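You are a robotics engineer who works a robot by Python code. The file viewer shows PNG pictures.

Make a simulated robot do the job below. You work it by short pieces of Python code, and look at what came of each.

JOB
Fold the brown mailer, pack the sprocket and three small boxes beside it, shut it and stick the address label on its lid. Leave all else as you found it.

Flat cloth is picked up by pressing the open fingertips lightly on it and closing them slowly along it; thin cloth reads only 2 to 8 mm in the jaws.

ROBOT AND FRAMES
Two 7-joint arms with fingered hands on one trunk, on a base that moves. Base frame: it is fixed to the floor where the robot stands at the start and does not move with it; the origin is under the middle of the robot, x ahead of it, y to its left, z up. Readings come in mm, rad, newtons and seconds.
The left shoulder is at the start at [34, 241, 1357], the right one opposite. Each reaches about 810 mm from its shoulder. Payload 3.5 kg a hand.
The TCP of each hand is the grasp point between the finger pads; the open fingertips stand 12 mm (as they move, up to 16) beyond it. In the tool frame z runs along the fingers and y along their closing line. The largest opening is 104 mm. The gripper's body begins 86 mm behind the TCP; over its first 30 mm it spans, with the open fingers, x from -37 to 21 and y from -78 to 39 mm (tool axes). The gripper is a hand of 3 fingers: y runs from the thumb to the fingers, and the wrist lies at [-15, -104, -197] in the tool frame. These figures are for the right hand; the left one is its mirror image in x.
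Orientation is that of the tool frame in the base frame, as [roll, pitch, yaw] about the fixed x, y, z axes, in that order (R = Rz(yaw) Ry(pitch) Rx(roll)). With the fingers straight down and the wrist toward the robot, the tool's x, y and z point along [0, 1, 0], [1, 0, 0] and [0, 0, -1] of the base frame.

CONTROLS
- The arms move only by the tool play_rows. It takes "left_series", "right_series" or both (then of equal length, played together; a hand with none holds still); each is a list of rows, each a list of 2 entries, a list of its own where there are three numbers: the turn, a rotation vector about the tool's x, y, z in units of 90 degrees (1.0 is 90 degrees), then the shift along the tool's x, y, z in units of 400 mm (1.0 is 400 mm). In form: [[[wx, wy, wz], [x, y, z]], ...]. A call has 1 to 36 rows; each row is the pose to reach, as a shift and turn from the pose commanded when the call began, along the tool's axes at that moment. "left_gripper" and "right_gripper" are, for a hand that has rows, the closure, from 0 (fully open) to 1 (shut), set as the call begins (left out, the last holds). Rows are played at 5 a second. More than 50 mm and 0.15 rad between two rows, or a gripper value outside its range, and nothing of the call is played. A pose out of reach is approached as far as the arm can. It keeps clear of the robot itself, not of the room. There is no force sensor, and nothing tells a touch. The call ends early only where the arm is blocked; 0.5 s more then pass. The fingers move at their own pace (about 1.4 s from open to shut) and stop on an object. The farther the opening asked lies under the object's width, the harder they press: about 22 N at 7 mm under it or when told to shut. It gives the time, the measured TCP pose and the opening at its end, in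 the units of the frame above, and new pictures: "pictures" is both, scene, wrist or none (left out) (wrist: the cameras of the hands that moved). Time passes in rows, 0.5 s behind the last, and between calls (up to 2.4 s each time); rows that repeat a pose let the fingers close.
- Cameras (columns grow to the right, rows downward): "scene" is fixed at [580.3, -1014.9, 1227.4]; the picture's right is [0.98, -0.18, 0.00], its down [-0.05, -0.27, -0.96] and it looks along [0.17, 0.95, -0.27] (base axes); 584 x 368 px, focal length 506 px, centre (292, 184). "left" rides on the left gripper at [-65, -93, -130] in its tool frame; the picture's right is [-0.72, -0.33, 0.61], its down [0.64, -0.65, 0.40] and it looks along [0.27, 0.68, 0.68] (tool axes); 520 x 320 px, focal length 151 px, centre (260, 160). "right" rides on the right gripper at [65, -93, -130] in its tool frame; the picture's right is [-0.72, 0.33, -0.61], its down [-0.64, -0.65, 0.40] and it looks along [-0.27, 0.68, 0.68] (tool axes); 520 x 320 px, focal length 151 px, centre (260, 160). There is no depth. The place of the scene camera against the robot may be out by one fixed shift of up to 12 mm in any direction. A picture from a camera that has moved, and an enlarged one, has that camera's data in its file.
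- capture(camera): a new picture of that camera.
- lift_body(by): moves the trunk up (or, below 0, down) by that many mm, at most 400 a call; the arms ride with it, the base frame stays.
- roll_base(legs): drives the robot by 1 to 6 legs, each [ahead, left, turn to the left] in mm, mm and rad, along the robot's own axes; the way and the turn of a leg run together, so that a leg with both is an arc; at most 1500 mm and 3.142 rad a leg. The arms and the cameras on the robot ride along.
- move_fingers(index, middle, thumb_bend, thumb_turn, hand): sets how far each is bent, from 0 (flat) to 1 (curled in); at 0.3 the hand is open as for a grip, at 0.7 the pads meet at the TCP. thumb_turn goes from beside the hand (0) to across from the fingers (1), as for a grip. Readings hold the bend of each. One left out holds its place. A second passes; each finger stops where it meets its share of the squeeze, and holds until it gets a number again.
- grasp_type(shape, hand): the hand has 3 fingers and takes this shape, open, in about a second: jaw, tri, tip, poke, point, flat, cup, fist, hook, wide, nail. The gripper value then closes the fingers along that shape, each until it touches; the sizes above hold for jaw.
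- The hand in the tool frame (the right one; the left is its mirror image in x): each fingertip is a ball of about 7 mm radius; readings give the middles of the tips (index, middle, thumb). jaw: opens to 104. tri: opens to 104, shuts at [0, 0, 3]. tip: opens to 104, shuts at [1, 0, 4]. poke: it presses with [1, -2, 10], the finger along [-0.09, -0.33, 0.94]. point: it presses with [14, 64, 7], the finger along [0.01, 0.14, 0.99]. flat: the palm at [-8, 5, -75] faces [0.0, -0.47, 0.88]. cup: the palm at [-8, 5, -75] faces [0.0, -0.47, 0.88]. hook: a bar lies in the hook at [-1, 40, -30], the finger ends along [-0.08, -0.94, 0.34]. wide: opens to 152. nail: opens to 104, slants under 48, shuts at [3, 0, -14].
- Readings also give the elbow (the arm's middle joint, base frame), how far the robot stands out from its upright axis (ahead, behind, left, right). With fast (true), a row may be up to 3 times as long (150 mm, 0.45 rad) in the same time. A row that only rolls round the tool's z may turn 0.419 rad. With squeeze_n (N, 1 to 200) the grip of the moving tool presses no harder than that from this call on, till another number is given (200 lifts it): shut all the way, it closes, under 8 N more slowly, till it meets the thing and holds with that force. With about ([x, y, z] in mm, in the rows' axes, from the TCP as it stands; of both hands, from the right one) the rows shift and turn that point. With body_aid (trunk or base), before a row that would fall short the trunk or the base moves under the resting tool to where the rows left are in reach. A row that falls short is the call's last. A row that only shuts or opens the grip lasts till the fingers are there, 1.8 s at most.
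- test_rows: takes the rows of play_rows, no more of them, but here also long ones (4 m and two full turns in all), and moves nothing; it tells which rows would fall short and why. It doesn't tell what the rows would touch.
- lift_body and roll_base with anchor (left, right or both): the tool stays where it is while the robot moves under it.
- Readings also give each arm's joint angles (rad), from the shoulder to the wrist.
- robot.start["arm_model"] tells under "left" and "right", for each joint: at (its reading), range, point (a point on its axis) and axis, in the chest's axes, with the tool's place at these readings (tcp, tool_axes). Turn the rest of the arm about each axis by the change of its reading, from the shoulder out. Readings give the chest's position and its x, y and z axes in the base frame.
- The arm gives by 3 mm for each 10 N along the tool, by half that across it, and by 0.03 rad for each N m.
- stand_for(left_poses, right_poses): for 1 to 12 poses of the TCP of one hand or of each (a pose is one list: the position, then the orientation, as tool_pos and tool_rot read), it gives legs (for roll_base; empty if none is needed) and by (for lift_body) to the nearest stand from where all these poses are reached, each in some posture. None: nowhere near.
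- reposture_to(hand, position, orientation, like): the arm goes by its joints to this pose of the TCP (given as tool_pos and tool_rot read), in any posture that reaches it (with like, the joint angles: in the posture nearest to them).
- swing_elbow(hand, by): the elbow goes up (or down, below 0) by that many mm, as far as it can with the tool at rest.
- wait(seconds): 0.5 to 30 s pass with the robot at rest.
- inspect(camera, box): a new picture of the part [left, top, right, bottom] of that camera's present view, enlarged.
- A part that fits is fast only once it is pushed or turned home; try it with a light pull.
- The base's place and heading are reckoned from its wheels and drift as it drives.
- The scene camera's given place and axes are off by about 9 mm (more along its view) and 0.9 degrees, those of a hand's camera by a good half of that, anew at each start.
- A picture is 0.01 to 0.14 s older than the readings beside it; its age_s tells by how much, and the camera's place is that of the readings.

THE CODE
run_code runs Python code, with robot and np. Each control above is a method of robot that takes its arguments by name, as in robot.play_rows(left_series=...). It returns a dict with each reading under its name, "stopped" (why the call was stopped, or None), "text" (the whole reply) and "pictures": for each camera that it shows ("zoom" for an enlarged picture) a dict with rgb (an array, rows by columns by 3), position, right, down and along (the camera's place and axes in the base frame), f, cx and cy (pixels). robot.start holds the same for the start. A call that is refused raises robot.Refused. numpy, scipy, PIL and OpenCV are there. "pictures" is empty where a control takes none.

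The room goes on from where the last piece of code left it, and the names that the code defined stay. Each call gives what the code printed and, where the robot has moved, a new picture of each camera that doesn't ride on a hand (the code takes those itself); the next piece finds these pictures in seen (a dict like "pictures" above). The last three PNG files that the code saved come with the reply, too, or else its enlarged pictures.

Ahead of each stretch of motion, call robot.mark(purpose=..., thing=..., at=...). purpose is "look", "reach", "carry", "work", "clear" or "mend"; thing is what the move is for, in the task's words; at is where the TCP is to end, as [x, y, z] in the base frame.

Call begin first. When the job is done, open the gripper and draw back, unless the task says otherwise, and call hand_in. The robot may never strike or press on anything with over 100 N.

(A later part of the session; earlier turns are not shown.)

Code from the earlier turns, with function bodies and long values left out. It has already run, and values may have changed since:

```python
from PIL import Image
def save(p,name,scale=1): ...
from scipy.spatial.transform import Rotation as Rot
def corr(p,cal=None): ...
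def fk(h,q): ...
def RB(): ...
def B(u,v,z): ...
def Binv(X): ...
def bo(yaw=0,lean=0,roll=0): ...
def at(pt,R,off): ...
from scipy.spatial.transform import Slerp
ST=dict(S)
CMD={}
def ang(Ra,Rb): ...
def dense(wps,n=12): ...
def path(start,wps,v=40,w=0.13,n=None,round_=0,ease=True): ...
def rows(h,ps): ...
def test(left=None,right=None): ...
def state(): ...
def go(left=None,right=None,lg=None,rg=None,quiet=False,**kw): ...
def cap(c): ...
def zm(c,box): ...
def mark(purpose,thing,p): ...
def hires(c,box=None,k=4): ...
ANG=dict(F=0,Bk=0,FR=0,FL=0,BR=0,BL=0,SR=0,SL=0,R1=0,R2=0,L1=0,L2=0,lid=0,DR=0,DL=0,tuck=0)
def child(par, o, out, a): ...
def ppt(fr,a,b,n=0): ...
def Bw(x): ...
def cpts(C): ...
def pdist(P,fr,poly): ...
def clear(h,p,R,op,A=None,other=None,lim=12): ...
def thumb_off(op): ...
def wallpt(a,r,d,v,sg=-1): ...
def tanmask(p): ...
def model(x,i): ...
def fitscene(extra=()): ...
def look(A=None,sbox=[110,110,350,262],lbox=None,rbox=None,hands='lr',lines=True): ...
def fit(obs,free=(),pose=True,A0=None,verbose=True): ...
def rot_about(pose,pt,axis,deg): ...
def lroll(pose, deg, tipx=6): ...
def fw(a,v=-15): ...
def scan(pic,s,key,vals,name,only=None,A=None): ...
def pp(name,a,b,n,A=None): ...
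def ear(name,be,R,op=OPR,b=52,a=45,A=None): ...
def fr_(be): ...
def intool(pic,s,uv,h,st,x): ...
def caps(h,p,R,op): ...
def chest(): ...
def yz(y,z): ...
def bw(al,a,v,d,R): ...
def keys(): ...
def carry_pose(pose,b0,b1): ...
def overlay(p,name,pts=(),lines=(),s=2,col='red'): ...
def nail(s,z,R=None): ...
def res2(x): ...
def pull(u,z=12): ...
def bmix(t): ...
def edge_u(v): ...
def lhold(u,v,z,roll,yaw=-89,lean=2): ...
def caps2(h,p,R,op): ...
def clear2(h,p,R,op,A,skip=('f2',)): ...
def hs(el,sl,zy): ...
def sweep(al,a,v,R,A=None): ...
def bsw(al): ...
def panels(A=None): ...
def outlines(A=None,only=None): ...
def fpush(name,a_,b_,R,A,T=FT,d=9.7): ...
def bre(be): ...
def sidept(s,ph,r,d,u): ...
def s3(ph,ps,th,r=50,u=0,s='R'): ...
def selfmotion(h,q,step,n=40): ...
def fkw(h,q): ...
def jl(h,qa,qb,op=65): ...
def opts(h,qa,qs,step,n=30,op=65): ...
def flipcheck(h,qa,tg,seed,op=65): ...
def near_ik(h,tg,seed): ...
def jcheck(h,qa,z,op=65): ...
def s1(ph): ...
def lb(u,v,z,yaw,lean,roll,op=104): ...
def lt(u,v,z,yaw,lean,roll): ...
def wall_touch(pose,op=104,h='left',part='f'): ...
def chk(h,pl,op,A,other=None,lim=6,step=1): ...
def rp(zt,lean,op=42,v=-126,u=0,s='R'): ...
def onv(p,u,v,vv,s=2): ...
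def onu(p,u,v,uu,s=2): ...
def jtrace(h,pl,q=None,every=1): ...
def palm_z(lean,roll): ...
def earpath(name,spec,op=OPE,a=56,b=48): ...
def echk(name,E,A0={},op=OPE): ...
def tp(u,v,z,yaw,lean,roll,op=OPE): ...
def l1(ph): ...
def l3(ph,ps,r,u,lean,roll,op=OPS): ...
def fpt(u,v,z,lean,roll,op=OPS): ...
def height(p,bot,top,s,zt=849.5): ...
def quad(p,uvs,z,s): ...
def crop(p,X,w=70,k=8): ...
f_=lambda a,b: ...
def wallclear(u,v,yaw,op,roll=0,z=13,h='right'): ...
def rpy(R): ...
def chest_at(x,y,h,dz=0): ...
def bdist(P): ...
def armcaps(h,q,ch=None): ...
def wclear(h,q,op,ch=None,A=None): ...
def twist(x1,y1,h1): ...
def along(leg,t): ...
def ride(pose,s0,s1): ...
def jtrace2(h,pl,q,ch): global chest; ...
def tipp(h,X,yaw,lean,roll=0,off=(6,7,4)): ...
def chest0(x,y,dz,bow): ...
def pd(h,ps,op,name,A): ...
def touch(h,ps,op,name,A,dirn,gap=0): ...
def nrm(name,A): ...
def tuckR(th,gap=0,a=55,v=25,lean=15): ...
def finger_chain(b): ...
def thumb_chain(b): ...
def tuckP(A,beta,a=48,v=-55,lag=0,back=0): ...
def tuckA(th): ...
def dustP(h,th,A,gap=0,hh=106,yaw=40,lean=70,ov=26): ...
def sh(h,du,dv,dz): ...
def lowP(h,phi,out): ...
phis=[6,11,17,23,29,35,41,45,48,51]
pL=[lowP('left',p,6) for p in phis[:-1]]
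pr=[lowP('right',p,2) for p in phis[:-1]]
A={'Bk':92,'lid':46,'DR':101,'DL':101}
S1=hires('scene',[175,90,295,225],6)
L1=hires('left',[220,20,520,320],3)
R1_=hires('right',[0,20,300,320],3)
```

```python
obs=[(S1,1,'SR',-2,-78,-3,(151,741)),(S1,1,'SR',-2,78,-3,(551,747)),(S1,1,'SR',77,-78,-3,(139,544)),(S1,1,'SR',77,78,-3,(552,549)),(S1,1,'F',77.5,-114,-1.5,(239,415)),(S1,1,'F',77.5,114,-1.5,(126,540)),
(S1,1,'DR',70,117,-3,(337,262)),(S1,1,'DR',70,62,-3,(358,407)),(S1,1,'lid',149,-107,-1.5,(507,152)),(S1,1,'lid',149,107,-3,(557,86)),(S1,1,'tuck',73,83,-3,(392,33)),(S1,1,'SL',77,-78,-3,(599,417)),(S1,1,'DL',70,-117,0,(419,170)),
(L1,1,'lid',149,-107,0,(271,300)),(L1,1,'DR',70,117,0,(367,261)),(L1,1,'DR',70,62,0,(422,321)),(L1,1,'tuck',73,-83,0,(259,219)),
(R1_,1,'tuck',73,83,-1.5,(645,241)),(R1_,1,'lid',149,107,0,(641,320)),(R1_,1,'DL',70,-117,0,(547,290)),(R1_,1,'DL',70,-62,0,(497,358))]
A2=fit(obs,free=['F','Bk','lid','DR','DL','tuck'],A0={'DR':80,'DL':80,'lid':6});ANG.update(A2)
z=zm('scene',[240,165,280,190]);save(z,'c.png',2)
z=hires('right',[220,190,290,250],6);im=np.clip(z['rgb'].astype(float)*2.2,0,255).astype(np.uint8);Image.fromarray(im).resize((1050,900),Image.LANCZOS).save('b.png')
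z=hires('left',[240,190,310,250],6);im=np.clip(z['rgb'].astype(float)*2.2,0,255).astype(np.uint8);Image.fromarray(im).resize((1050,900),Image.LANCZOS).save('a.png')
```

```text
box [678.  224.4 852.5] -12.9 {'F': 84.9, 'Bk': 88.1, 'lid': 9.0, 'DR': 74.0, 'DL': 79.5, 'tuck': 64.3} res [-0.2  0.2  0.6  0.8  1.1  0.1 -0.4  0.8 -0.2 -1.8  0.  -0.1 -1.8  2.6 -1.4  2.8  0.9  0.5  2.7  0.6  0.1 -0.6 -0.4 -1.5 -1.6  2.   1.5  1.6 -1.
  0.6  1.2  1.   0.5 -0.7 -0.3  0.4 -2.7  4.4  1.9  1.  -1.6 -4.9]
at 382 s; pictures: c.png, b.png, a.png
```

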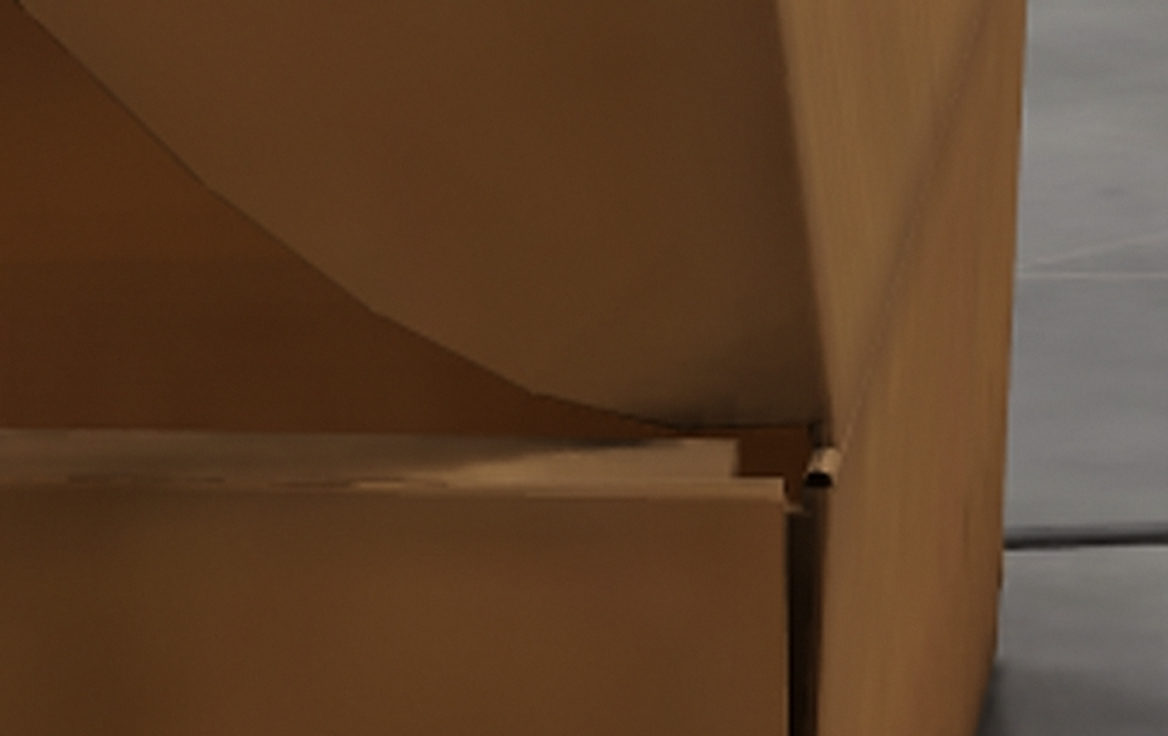

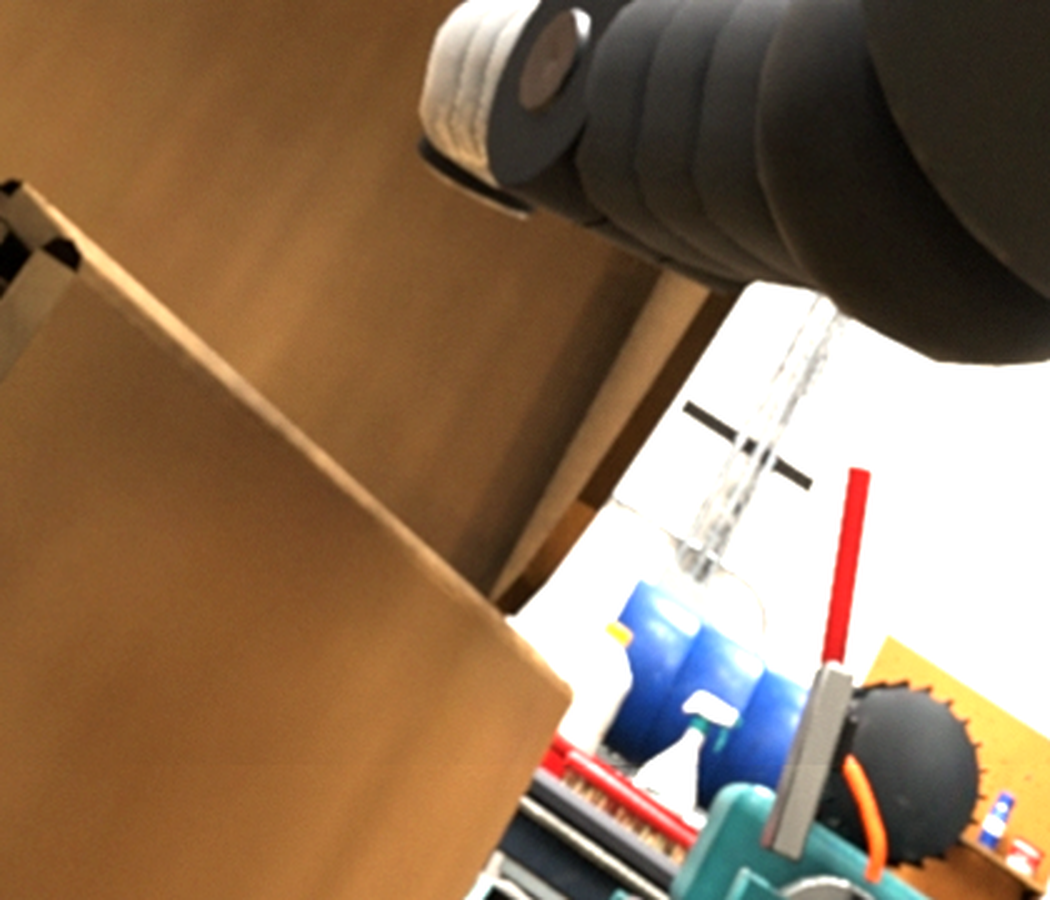

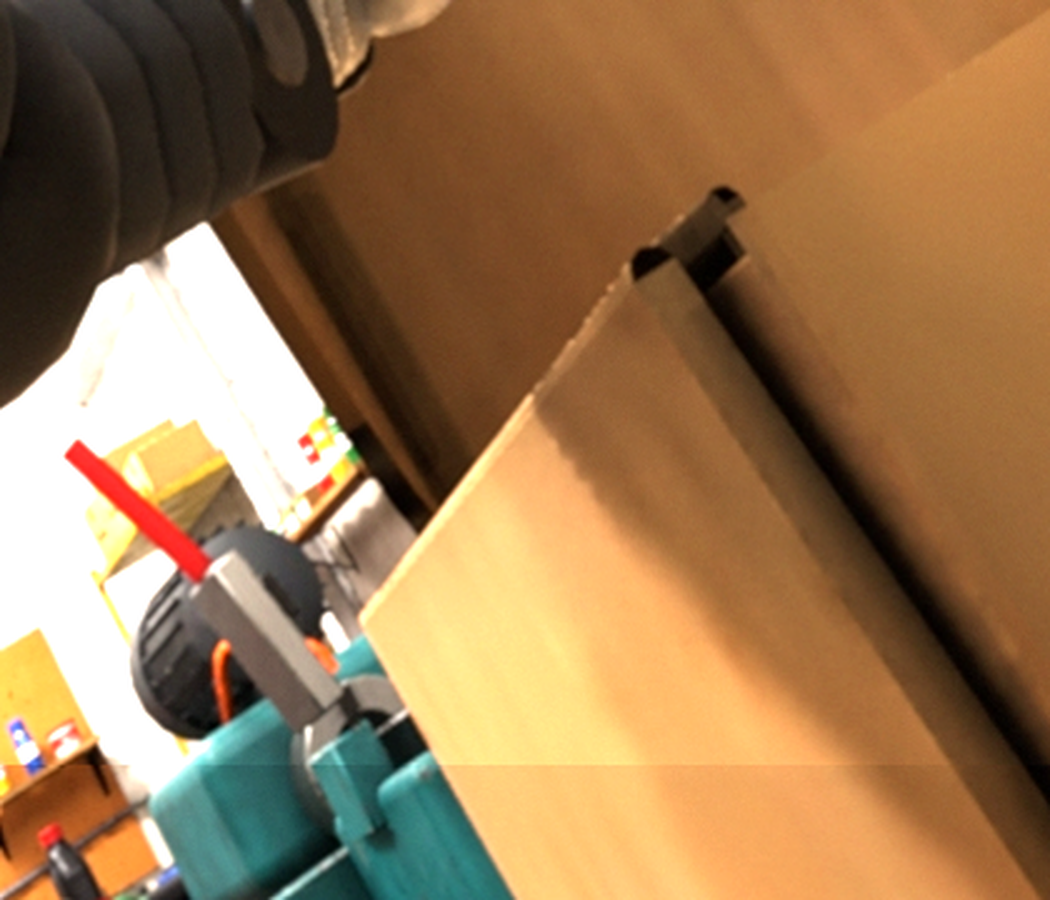

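```python
OPC=74
def cornerP(h,A,yaw=55,lean=14,rot=0,hh=106,th=99,gapf=0,op=OPC):
    name,k,s=('DR',-1,1) if h=='right' else ('DL',1,-1);A={**A,name:th}
    R=Rot.from_rotvec(RB()@[0,-1.,0]*np.radians(rot)).as_matrix()@bo(s*yaw,lean,0)
    fr=panels(A)['lid'][0];nl=RB()@fr[3];to=thumb_off(op)
    b=40.
    for _ in range(6):
        ps=at(pp(name,b,-k*hh,-10.5,A)+[0,0,1.5],R,to)
        ix=ps[0]+R@np.array([5.7*s,op/2+7,4.]);mi=ps[0]+R@np.array([-11*s,op/2+7,4.])
        d=max((Binv(ix)-fr[0])@fr[3],(Binv(mi)-fr[0])@fr[3])+3+7.3+gapf
        b-=d
    return ps,b,(Binv(ix)-fr[0])@np.array(fr[1:3]).T
A0_={'Bk':88,'lid':7.5,'DR':99,'DL':99}
for h in('right','left'):
    q=np.array(ST[h+'_joint angles'])
    q=jtrace(h,path(CMD[h],[cornerP(h,A0_,rot=-6)[0]]))[-1]
    for ph,rot in((5.5,-6),(20,6),(35,17),(48,27),(56,33)):
        A={**A0_,'Bk':88 if ph<10 else 92};A['lid']=ph+90-A['Bk'];ps,b,ix=cornerP(h,A,rot=rot)
        q=near_ik(h,ps,q);x,Rx,P,_=fk(h,q);cp,cR=chest()
        print(h,ph,Binv(ps[0]).round(),'b',round(b),ix.round(),q.round(2).tolist(),(cR@P[5]+cp).round(),clear(h,*ps,OPC,A,lim=14))
```

```text
right 5.5 [ 58. -77. 191.] b 36 [118. -38.] [1.16, 0.69, -1.26, 1.76, 1.0, -0.83, 0.42] [ 634.   21. 1216.] {'lid': ('f', 0), 'DR': ('t2', -1), 'tuck': ('t0', 5)}
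right 20 [ 25. -77. 181.] b 37 [116. -38.] [1.02, 0.73, -1.25, 2.0, 0.54, -0.87, 0.63] [ 568.   36. 1191.] {'lid': ('f', 0), 'DR': ('t2', -1), 'tuck': ('t0', 5)}
right 35 [  1. -77. 163.] b 37 [112. -38.] [0.83, 0.72, -1.24, 2.12, 0.13, -0.9, 0.71] [ 517.   48. 1153.] {'lid': ('f', 0), 'DR': ('t2', -1), 'tuck': ('t0', 5)}
right 48 [-15. -77. 143.] b 38 [110. -38.] [0.65, 0.69, -1.24, 2.13, -0.24, -0.89, 0.73] [ 480.   57. 1110.] {'lid': ('f', 0), 'DR': ('t2', -1), 'tuck': ('t0', 5)}
right 56 [-23. -77. 130.] b 38 [108. -38.] [0.54, 0.66, -1.23, 2.1, -0.47, -0.85, 0.75] [ 462.   61. 1082.] {'lid': ('f', 0), 'DR': ('t2', -1), 'tuck': ('t0', 5)}
left 5.5 [ 58.  77. 191.] b 36 [118.  38.] [1.14, 0.44, -0.99, 1.19, 1.6, -1.08, -0.7] [ 727.  426. 1216.] {'lid': ('f', 0), 'DL': ('t2', -1), 'tuck': ('t0', 5)}
left 20 [ 25.  77. 181.] b 37 [116.  38.] [0.95, 0.61, -0.94, 1.55, 1.48, -0.87, -0.67] [ 661.  441. 1191.] {'lid': ('f', 0), 'DL': ('t2', -1), 'tuck': ('t0', 5)}
left 35 [  1.  77. 163.] b 37 [112.  38.] [0.76, 0.71, -0.9, 1.74, 1.38, -0.66, -0.75] [ 610.  453. 1153.] {'lid': ('f', 0), 'DL': ('t2', -1), 'tuck': ('t0', 5)}
left 48 [-15.  77. 143.] b 38 [110.  38.] [0.6, 0.76, -0.87, 1.81, 1.38, -0.45, -0.95] [ 573.  462. 1110.] {'lid': ('f', 0), 'DL': ('t2', -1), 'tuck': ('t0', 5)}
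left 56 [-23.  77. 130.] b 38 [108.  38.] [0.51, 0.77, -0.88, 1.81, 1.51, -0.32, -1.2] [ 554.  466. 1081.] {'lid': ('f', 0), 'DL': ('t2', -1), 'tuck': ('t0', 5)}
at 382 s; pictures: none, as the robot has not moved
```

```python
OPC=66;YW=50
def cP(h,ph,th=99,gapf=0):
    A={**A0_,'Bk':np.interp(ph,[6,18],[88,92])};A['lid']=ph+90-A['Bk']
    return cornerP(h,A,yaw=YW,lean=15,rot=np.interp(ph,[5.5,56],[-5,34]),th=th,gapf=gapf,op=OPC)[0],A
PA={}
for h,s in(('right',-1),('left',1)):
    g,_=cP(h,6);pre=(g[0]+RB()@[8,s*34,2],g[1]);Rm=Slerp([0,1],Rot.from_matrix([CMD[h][1],g[1]]))
    PA[h]=path(CMD[h],[(B(-28,s*160,138),Rm(.25).as_matrix()),(B(15,s*182,180),Rm(.65).as_matrix()),(B(64,s*165,196),g[1]),pre],n=12,round_=4)
    for i,b in enumerate(PA[h]): print(h,Binv(b[0]).round(),clear(h,*b,min(OPC,4+15*(i+1)),None,lim=14))
print(clear('right',*cP('right',6)[0],OPC,cP('right',6)[1],other=('left',*cP('left',6)[0],OPC),lim=14))
test(PA['left'],PA['right'])
```

```text
right [ -29. -126.  122.] {'DR': ('f', 10)}
right [ -28. -144.  130.] {'DR': ('f', 10)}
right [ -27. -161.  139.] {'DR': ('f', 13)}
right [ -16. -166.  150.] {'DR': ('f', 5)}
right [  -4. -172.  161.] {'DR': ('f', 12)}
right [   7. -178.  172.] {}
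right [  19. -181.  181.] {}
right [  34. -175.  186.] {}
right [  48. -170.  191.] {}
right [  63. -165.  196.] {}
right [  64. -133.  194.] {'lid': ('f', 10)}
right [  64. -116.  193.] {'lid': ('f', 10)}
left [-38. 126. 114.] {'FL': ('t2', 13), 'SL': ('t2', 13), 'L1': ('t2', 12)}
left [-33. 144. 127.] {}
left [-27. 161. 139.] {}
left [-16. 166. 150.] {'DL': ('f', 12)}
left [ -4. 172. 161.] {}
left [  7. 178. 172.] {}
left [ 19. 181. 181.] {}
left [ 34. 176. 186.] {}
left [ 48. 170. 191.] {}
left [ 63. 165. 196.] {}
left [ 64. 133. 194.] {'lid': ('f', 10)}
left [ 64. 116. 193.] {'lid': ('f', 10)}
{'lid': ('f', 0), 'DR': ('t2', -1), 'tuck': ('f', 7)}
every row is in reach
left fingertips at the last pose, as now bent (base frame): [[763.0, 316.0, 1043.0], [778.0, 327.0, 1044.0], [769.0, 323.0, 1047.0]]
right fingertips at the last pose, as now bent (base frame): [[719.0, 108.0, 1043.0], [729.0, 95.0, 1042.0], [707.0, 92.0, 1040.0]]
at 382 s; pictures: scene
```

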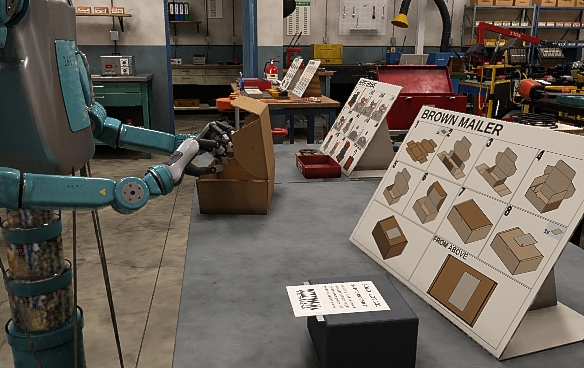

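```python
for h,s in(('right',-1),('left',1)):
    g,_=cP(h,6);pre=(g[0]+RB()@[8,s*34,2],g[1]);Rm=Slerp([0,1],Rot.from_matrix([CMD[h][1],g[1]]))
    PA[h]=path(CMD[h],[(B(-30,s*168,138),Rm(.25).as_matrix()),(B(15,s*188,180),Rm(.65).as_matrix()),(B(66,s*166,196),g[1]),pre],n=12,round_=4)
mark('mend','lid of the mailer',PA['right'][-1][0])
go(PA['left'],PA['right'],lg=1-OPC/104,rg=1-OPC/104)
print(ST['left_fingertips'],ST['right_fingertips'])
o=look(hands='lr',sbox=[140,20,380,240],lbox=[180,0,520,320],rbox=[0,20,420,320])
```

```text
left box [ 63.3 118.6 193.2] err [-0.2  2.5  0.5] rot 0.1 open 64.7 tips [[84.6, 84.5, 198.0], [97.4, 95.1, 197.1], [37.9, 148.1, 182.1]]
right box [  65.9 -117.1  194.9] err [ 1.6 -1.2  2.2] rot 0.3 open 66.6 tips [[86.9, -82.4, 199.7], [99.8, -94.7, 198.5], [39.5, -146.6, 183.4]]
[[-5.9, 39.9, 4.0], [10.7, 40.0, 3.9], [0.2, -40.3, 2.7]] [[6.5, 40.2, 4.0], [-11.4, 39.0, 3.9], [0.6, -41.1, 3.1]]
at 384 s; pictures: scene, c.png, a.png, b.png
```

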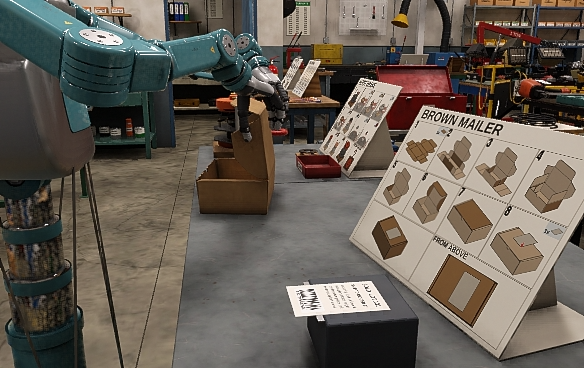

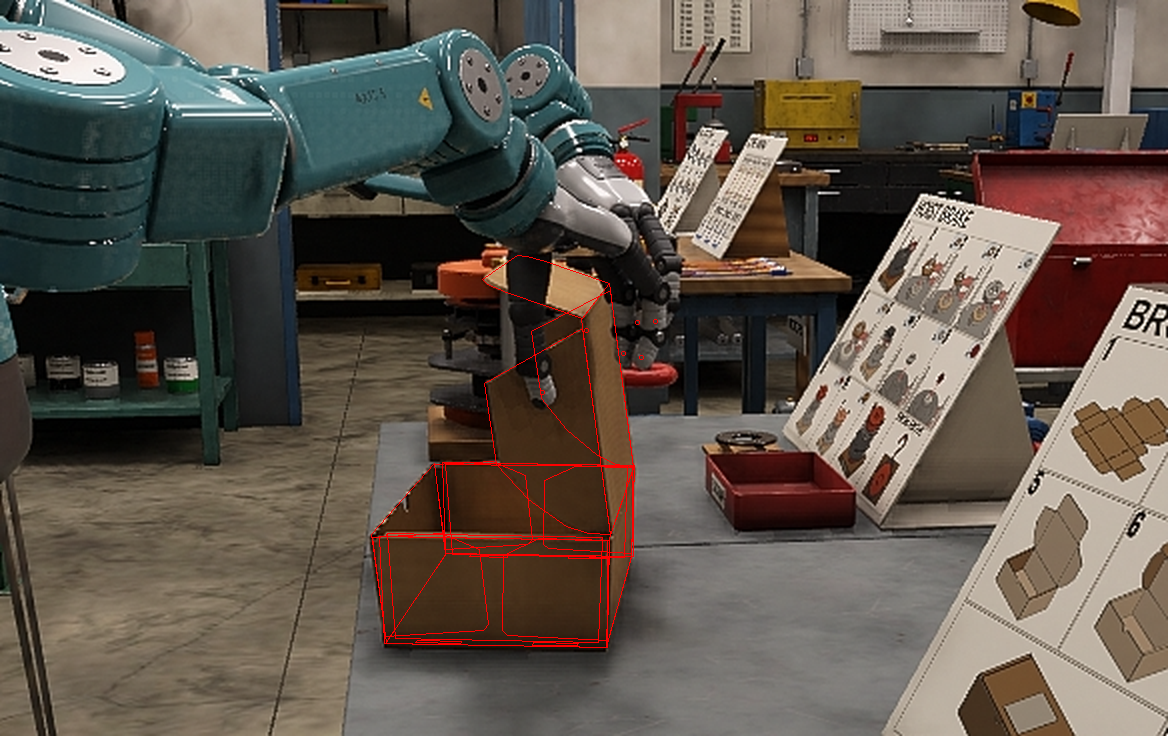

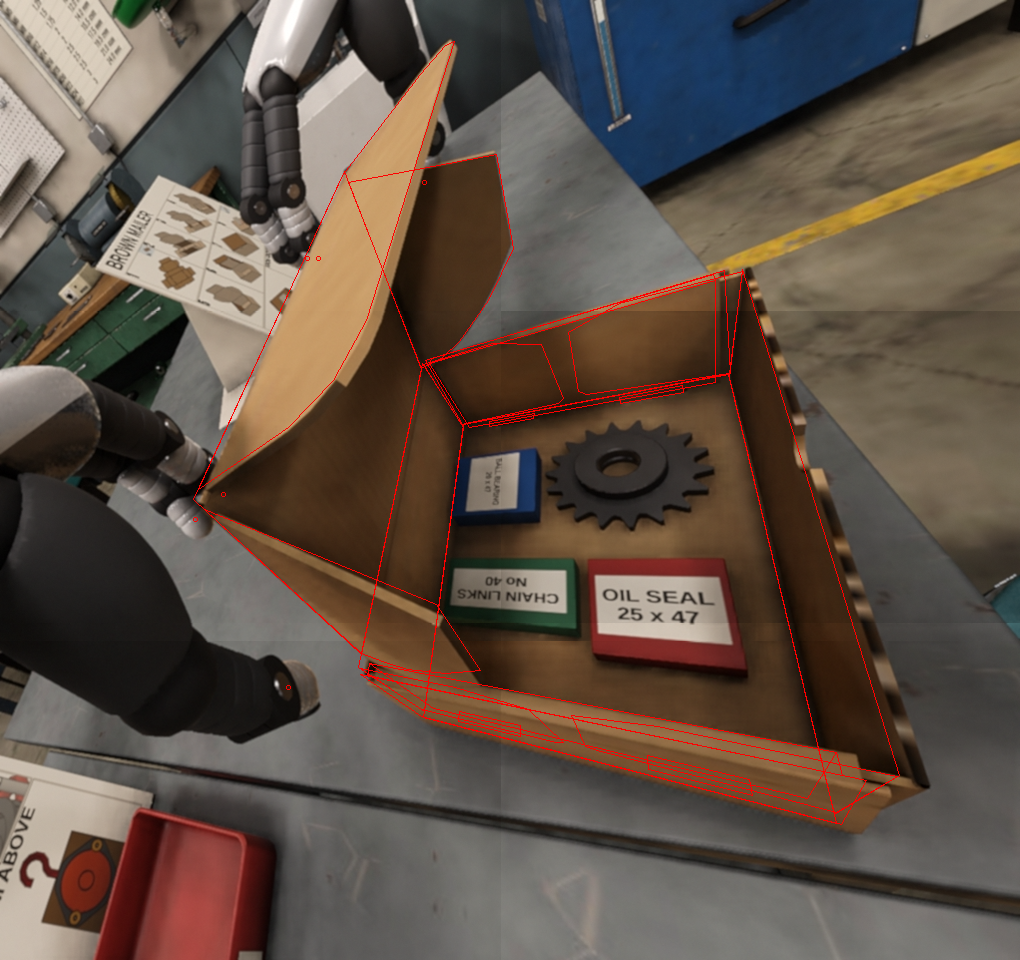

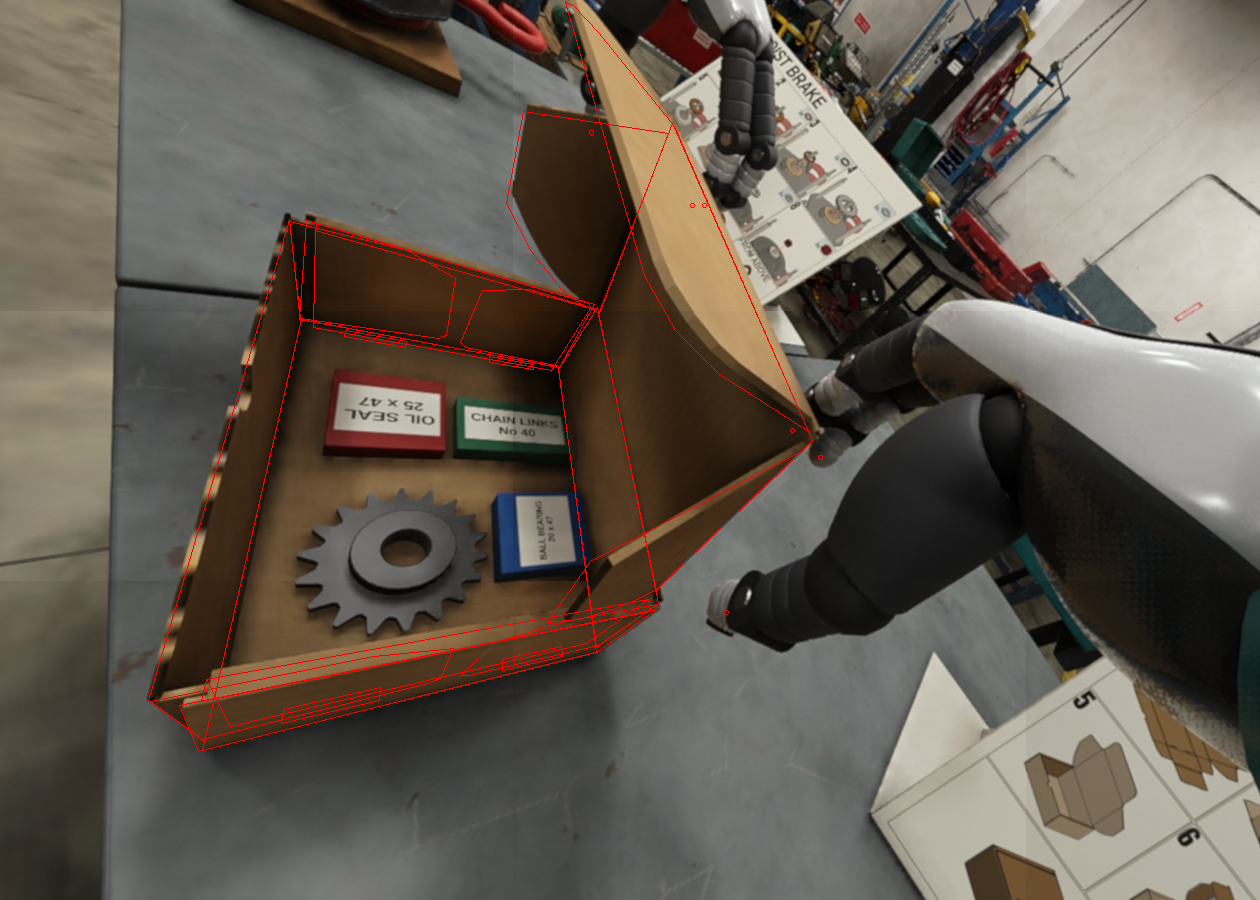

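```python
P2={}
for h,s in(('right',-1),('left',1)):
    g,_=cP(h,6,th=101);P2[h]=[(g[0]+RB()@np.array([du,s*dv,1.]),g[1]) for du,dv in((5,24),(3,14),(4,6),(4,0))]+[cP(h,ph,th=101)[0] for ph in(8,13,19,25,30)]
print([Binv(p).round().tolist() for p,R in P2['right']])
mark('work','shut the lid of the mailer',cP('right',54)[0][0])
go(P2['left'],P2['right'])
A=cP('right',30)[1];A.update(DR=100,DL=100)
o=look(A,hands='lr',sbox=[140,20,380,240],lbox=[180,0,520,320],rbox=[0,20,420,320])
```

```text
[[61.0, -105.0, 192.0], [59.0, -95.0, 192.0], [60.0, -87.0, 192.0], [60.0, -81.0, 192.0], [51.0, -81.0, 190.0], [39.0, -81.0, 186.0], [26.0, -81.0, 181.0], [16.0, -81.0, 175.0], [8.0, -81.0, 169.0]]
left box [  7.4  82.6 170. ] err [0.  1.8 1. ] rot 0.0 open 67.0 tips [[26.2, 48.4, 181.3], [38.7, 59.6, 183.3], [-13.1, 112.0, 151.5]]
right box [  8.6 -80.7 169.9] err [ 0.8 -0.1  0.9] rot 0.3 open 65.2 tips [[26.9, -45.9, 181.2], [39.6, -58.3, 184.2], [-11.1, -110.4, 151.4]]
at 387 s; pictures: scene, c.png, a.png, b.png
```

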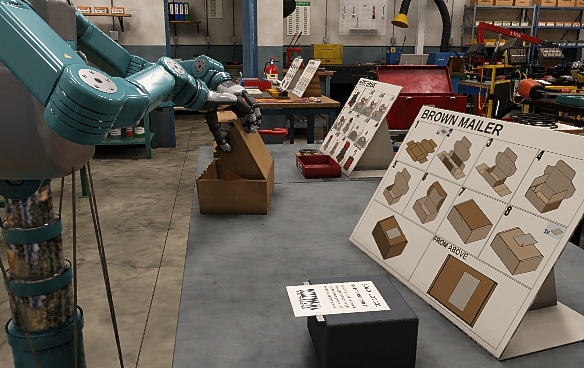

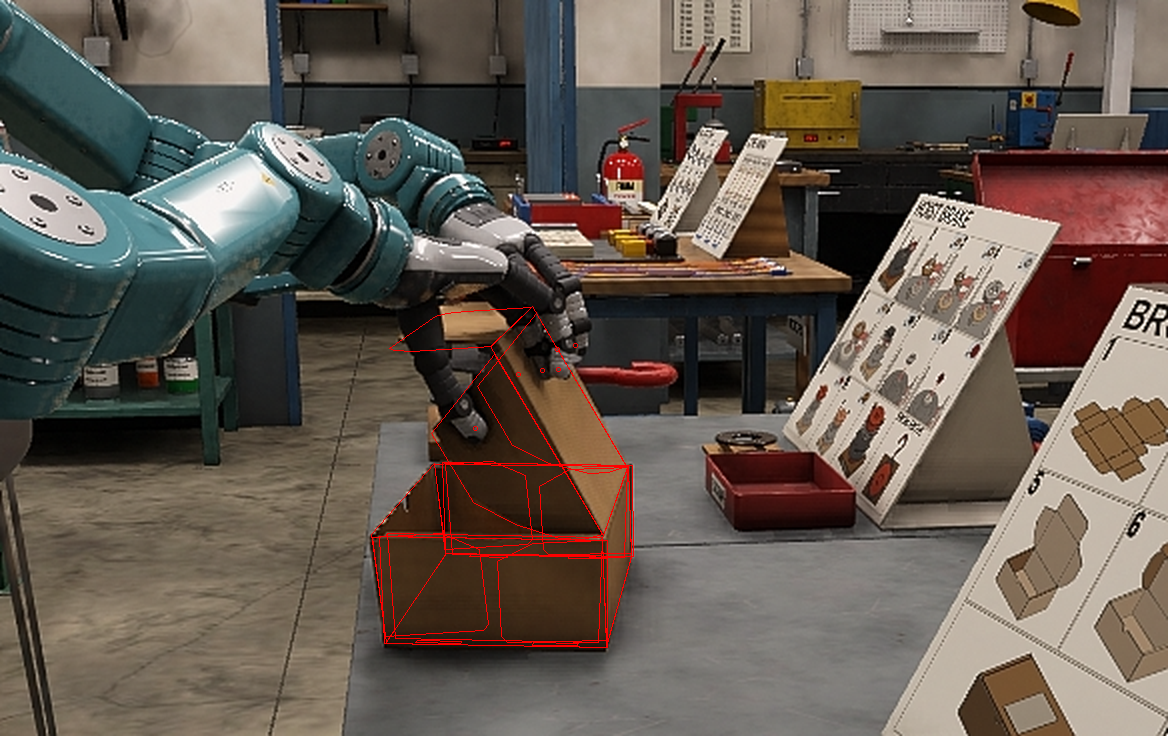

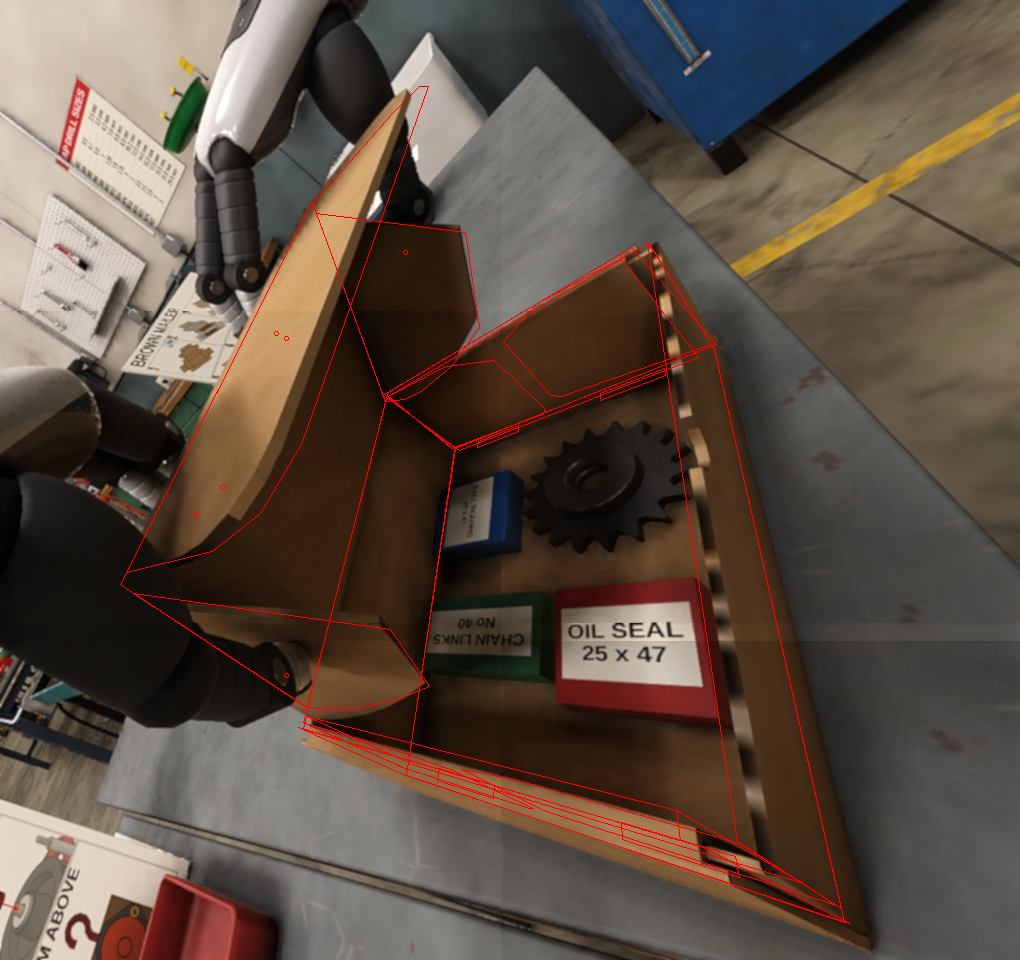

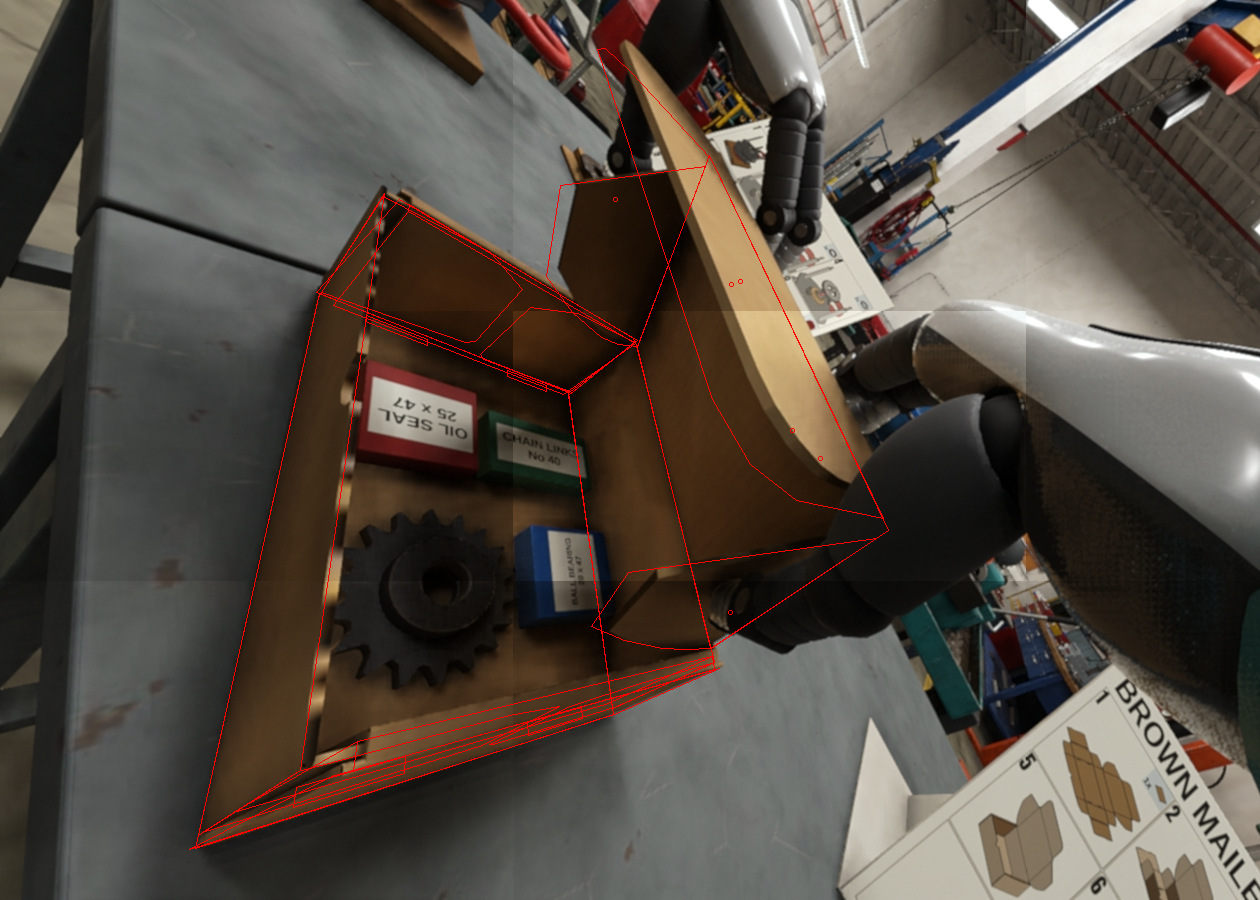

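```python
def cP(h,ph,th=99,gapf=0):
    A={**A0_,'Bk':np.interp(ph,[6,18],[88,92])};A['lid']=ph+90-A['Bk']
    return cornerP(h,A,yaw=YW,lean=15,rot=np.interp(ph,[5.5,56,62],[-5,34,36]),th=th,gapf=gapf,op=OPC)[0],A
P3={h:[cP(h,ph,th=t)[0] for ph,t in((34,101),(40,100),(46,99),(52,98),(57,97),(61,96))] for h in('left','right')}
A=cP('right',61)[1];A.update(DR=96,DL=96)
for h in P3: print(clear(h,*P3[h][-1],OPC,A,lim=14))
test(P3['left'],P3['right'])
go(P3['left'],P3['right'])
o=look(A,hands='lr',sbox=[140,60,380,240],lbox=[180,0,520,320],rbox=[0,20,420,320])
```

```text
{'FL': ('t2', 8), 'lid': ('f', 0), 'DL': ('t2', -1), 'tuck': ('t0', 9), 'SL': ('t2', 10), 'L1': ('t2', 6), 'L2': ('t2', 9)}
{'FR': ('t2', 8), 'lid': ('f', 0), 'DR': ('t2', -1), 'tuck': ('t0', 9), 'SR': ('t2', 10), 'R1': ('t2', 6), 'R2': ('t2', 9)}
every row is in reach
left fingertips at the last pose, as now bent (base frame): [[677.0, 280.0, 987.0], [689.0, 291.0, 993.0], [668.0, 340.0, 950.0]]
right fingertips at the last pose, as now bent (base frame): [[655.0, 179.0, 989.0], [663.0, 166.0, 997.0], [616.0, 123.0, 946.0]]
left box [-24.6  86.4 120.2] err [1.6 2.  0.5] rot 0.4 open 58.5 tips [[-11.9, 55.4, 136.1], [-3.3, 67.2, 142.2], [-34.5, 113.7, 96.4]]
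right box [-27.4 -83.9 119.3] err [-1.5  0.5 -0.4] rot 0.2 open 65.9 tips [[-14.6, -49.1, 136.6], [-3.9, -61.5, 144.0], [-39.7, -114.7, 93.2]]
at 389 s; pictures: scene, c.png, a.png, b.png
```

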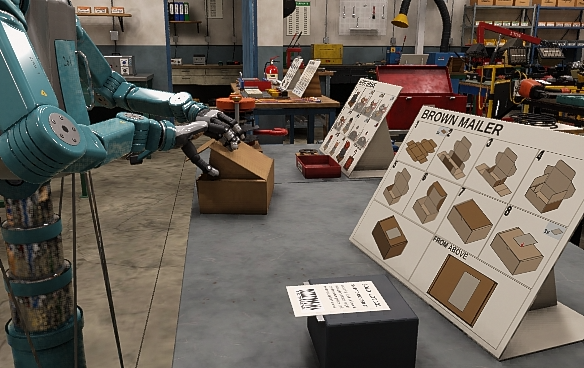

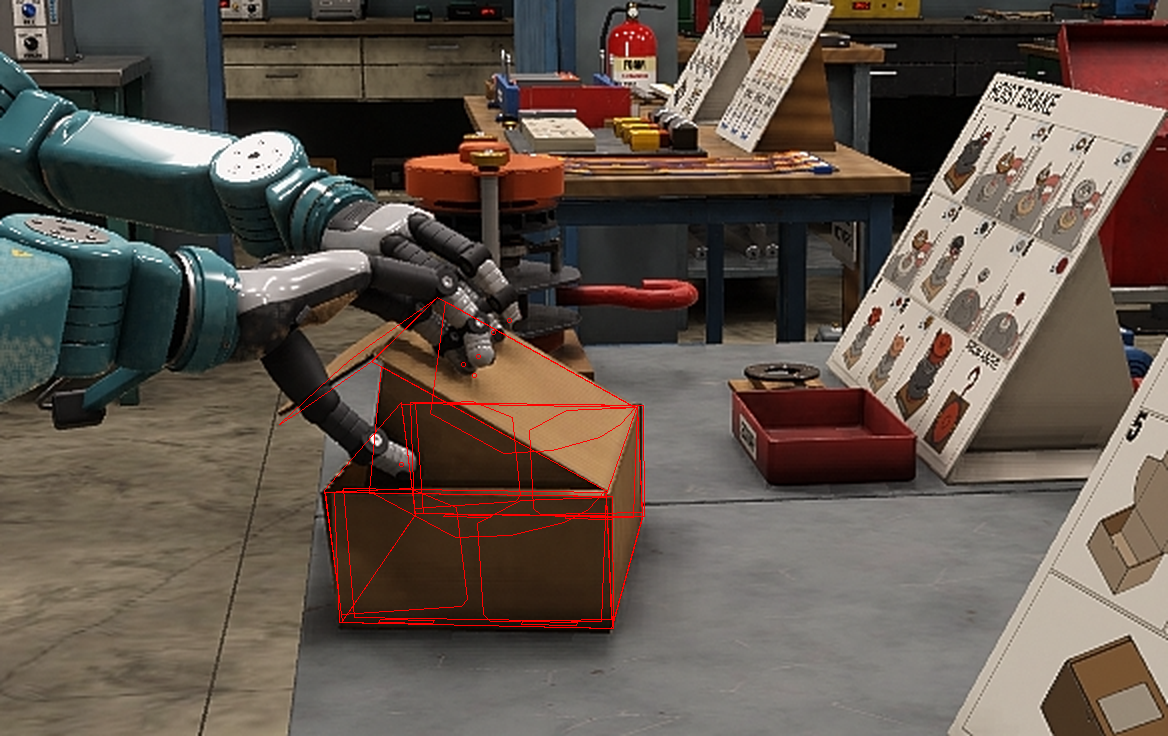

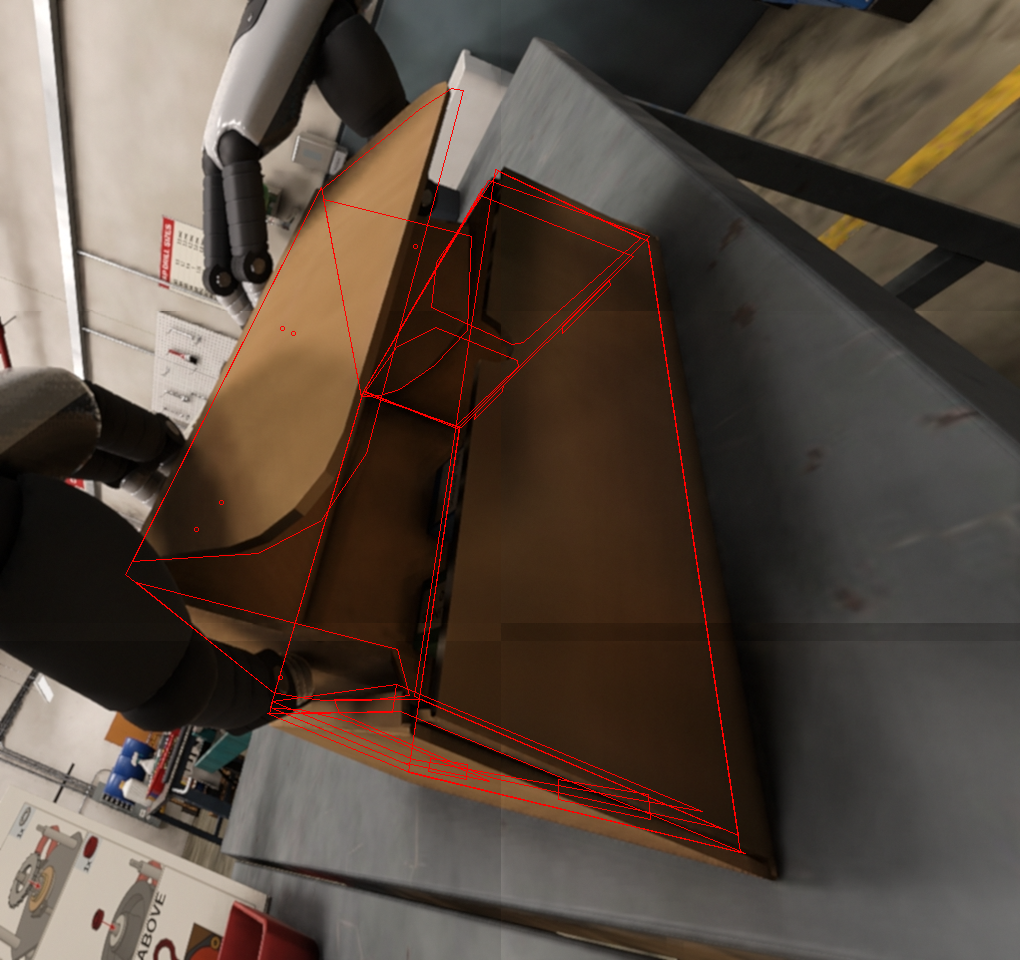

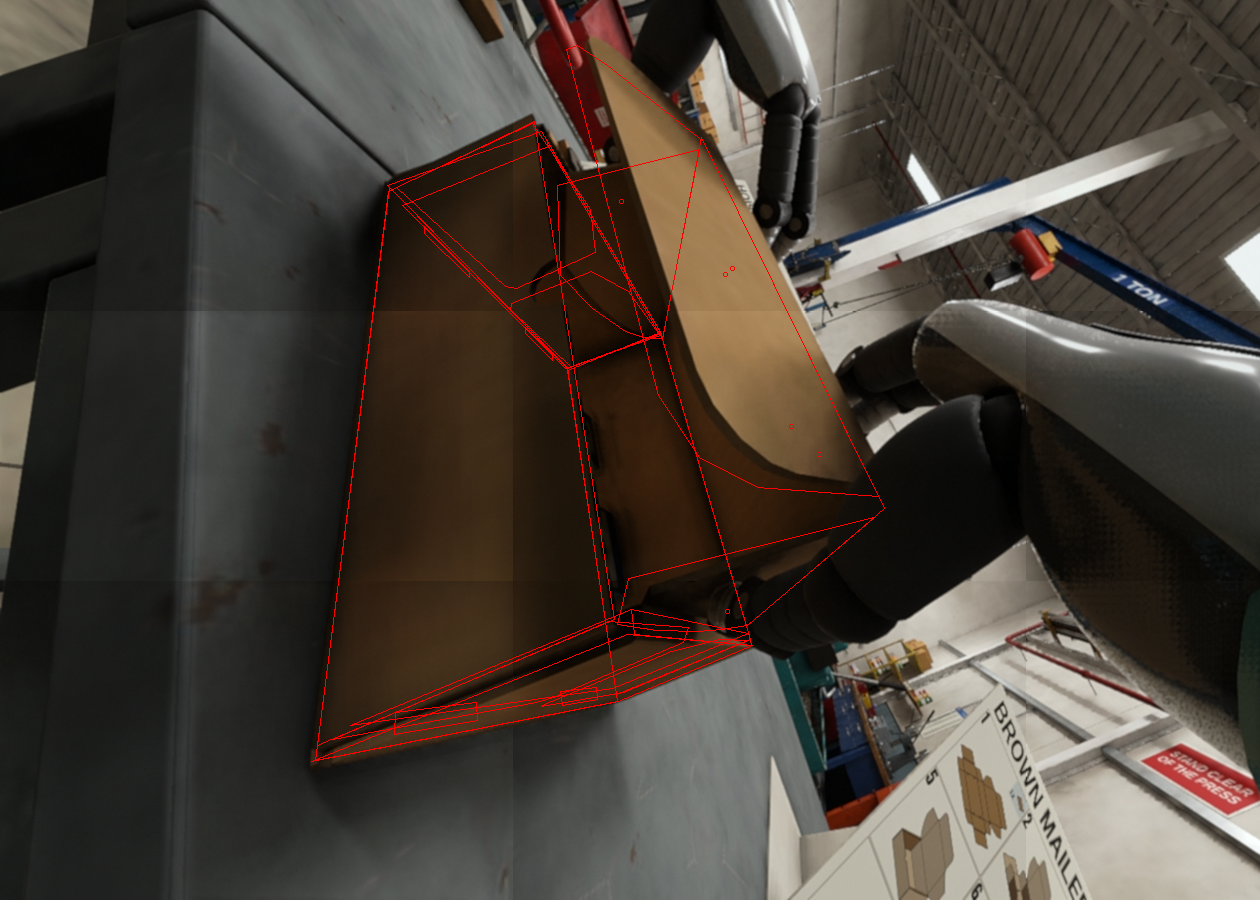

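```python
ANG.update(Bk=92,lid=59,DR=90,DL=90,tuck=62)
AE={'Bk':90,'lid':50,'tuck':64}
OPT=60
LH=tp(-32,116.5,88.5,-12,32,-16,66)
Lm=(at(B(-34,118,95),Slerp([0,1],Rot.from_matrix([CMD['left'][1],LH[1]]))(.6).as_matrix(),thumb_off(66)))
def tkP(ph,th,a,bk=88,n=-10.5,v=35,lean=28,yaw=25):
    A={'Bk':bk,'lid':ph+90-bk,'tuck':th};return at(pp('tuck',a,v,n,A)+[0,0,1.5],bo(yaw,lean,0),thumb_off(OPT)),A
TP0,_=tkP(48,64,50,n=-26);Rm=Slerp([0,1],Rot.from_matrix([CMD['right'][1],TP0[1]]))
w=[at(B(*x),Rm(t).as_matrix(),thumb_off(OPT)) for x,t in(((-50,-133,140),.25),((-80,-115,198),.55),((-92,-20,200),.9))]+[TP0]
pr=path(CMD['right'],w,v=32,round_=4);pL=path(CMD['left'],[Lm,LH],n=7)
for i,b in enumerate(pr):
    a=pL[min(i,len(pL)-1)];print(Binv(b[0]).round(),clear('right',*b,OPT,AE,other=('left',*a,66),lim=12),clear('left',*a,66,AE,lim=6))
test(pL,pr);print(jtrace('right',pr)[-1].round(2),jtrace('left',pL)[-1].round(2))
for ph,th,a in((50,70,50),(54,85,47),(56,101,44),(62,101,43),(68,100,42)):
    ps,A=tkP(ph,th,a);print(ph,th,Binv(ps[0]).round(),clear('right',*ps,OPT,A,other=('left',*LH,66),lim=14),clear('left',*LH,66,A,lim=6),Binv(pp('tuck',73,0,-3,A)).round())
```

```text
[-28. -91. 132.] {'lid': ('f', -9), 'DR': ('t2', -1), 'tuck': ('f', -3)} {'lid': ('f', -9), 'DL': ('t2', -4), 'tuck': ('f', -8), 'L1': ('t2', 6)}
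[ -33. -105.  157.] {'lid': ('f', 3), 'DR': ('t2', 12)} {'lid': ('f', -7), 'DL': ('t2', -2), 'tuck': ('f', -1), 'L1': ('t2', 6)}
[ -42. -104.  183.] {} {'lid': ('f', -3), 'DL': ('t2', -1), 'L1': ('t2', 6)}
[-53. -98. 209.] {} {'lid': ('f', 4), 'DL': ('t2', 0)}
[-60. -79. 222.] {} {'FL': ('t2', 6), 'lid': ('f', 5), 'DL': ('t2', 0), 'L1': ('t2', 4)}
[-62. -50. 222.] {} {'FL': ('t2', 4), 'lid': ('f', 5), 'DL': ('t2', -1), 'SL': ('t2', 5), 'L1': ('t2', 2), 'L2': ('t2', 6)}
[-64. -21. 222.] {} {'FL': ('t2', 3), 'lid': ('f', 4), 'DL': ('t2', -1), 'SL': ('t2', 4), 'L1': ('t2', 1), 'L2': ('t2', 5)}
[-63.   7. 217.] {} {'FL': ('t2', 3), 'lid': ('f', 4), 'DL': ('t2', -1), 'SL': ('t2', 4), 'L1': ('t2', 1), 'L2': ('t2', 5)}
[-60.  35. 208.] {} {'FL': ('t2', 3), 'lid': ('f', 4), 'DL': ('t2', -1), 'SL': ('t2', 4), 'L1': ('t2', 1), 'L2': ('t2', 5)}
[-59.  48. 203.] {} {'FL': ('t2', 3), 'lid': ('f', 4), 'DL': ('t2', -1), 'SL': ('t2', 4), 'L1': ('t2', 1), 'L2': ('t2', 5)}
every row is in reach
left fingertips at the last pose, as now bent (base frame): [[735.0, 324.0, 981.0], [740.0, 340.0, 975.0], [676.0, 347.0, 942.0]]
right fingertips at the last pose, as now bent (base frame): [[667.0, 299.0, 1071.0], [670.0, 282.0, 1071.0], [597.0, 278.0, 1033.0]]
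[ 0.6  0.  -1.1  1.9 -0.4 -1.5  0.9] [ 1.   0.9 -1.6  1.8  2.6  0.4 -1.1]
50 70 [-54.  48. 178.] {'lid': ('f', 10), 'tuck': ('t2', -1), 'hand': ('f', 'palm', 37)} {'FL': ('t2', 3), 'lid': ('f', 2), 'DL': ('t2', -1), 'SL': ('t2', 4), 'L1': ('t2', 1), 'L2': ('t2', 5)} [-99.  -0. 138.]
54 85 [-51.  48. 157.] {'lid': ('f', 5), 'tuck': ('t2', -1), 'hand': ('f', 'palm', 37)} {'FL': ('t2', 3), 'DL': ('t2', -1), 'SL': ('t2', 4), 'L1': ('t2', 1), 'L2': ('t2', 5)} [-91.  -0. 110.]
56 101 [-42.  48. 145.] {'lid': ('f', 5), 'tuck': ('t2', -1), 'hand': ('f', 'palm', 36)} {'FL': ('t2', 3), 'DL': ('t2', -1), 'SL': ('t2', 4), 'L1': ('t2', 1), 'L2': ('t2', 5)} [-75.  -0.  93.]
62 101 [-46.  48. 130.] {'lid': ('f', 3), 'tuck': ('t2', -1), 'hand': ('f', 'palm', 37)} {'FL': ('t2', 3), 'DL': ('t2', -1), 'SL': ('t2', 4), 'L1': ('t2', 1), 'L2': ('t2', 5)} [-76.  -0.  77.]
68 100 [-49.  48. 115.] {'F': ('t2', 11), 'lid': ('f', 0), 'tuck': ('t2', -1)} {'FL': ('t2', 3), 'DL': ('t2', -1), 'SL': ('t2', 4), 'L1': ('t2', 1), 'L2': ('t2', 5)} [-77.  -0.  61.]
at 389 s; pictures: scene
```

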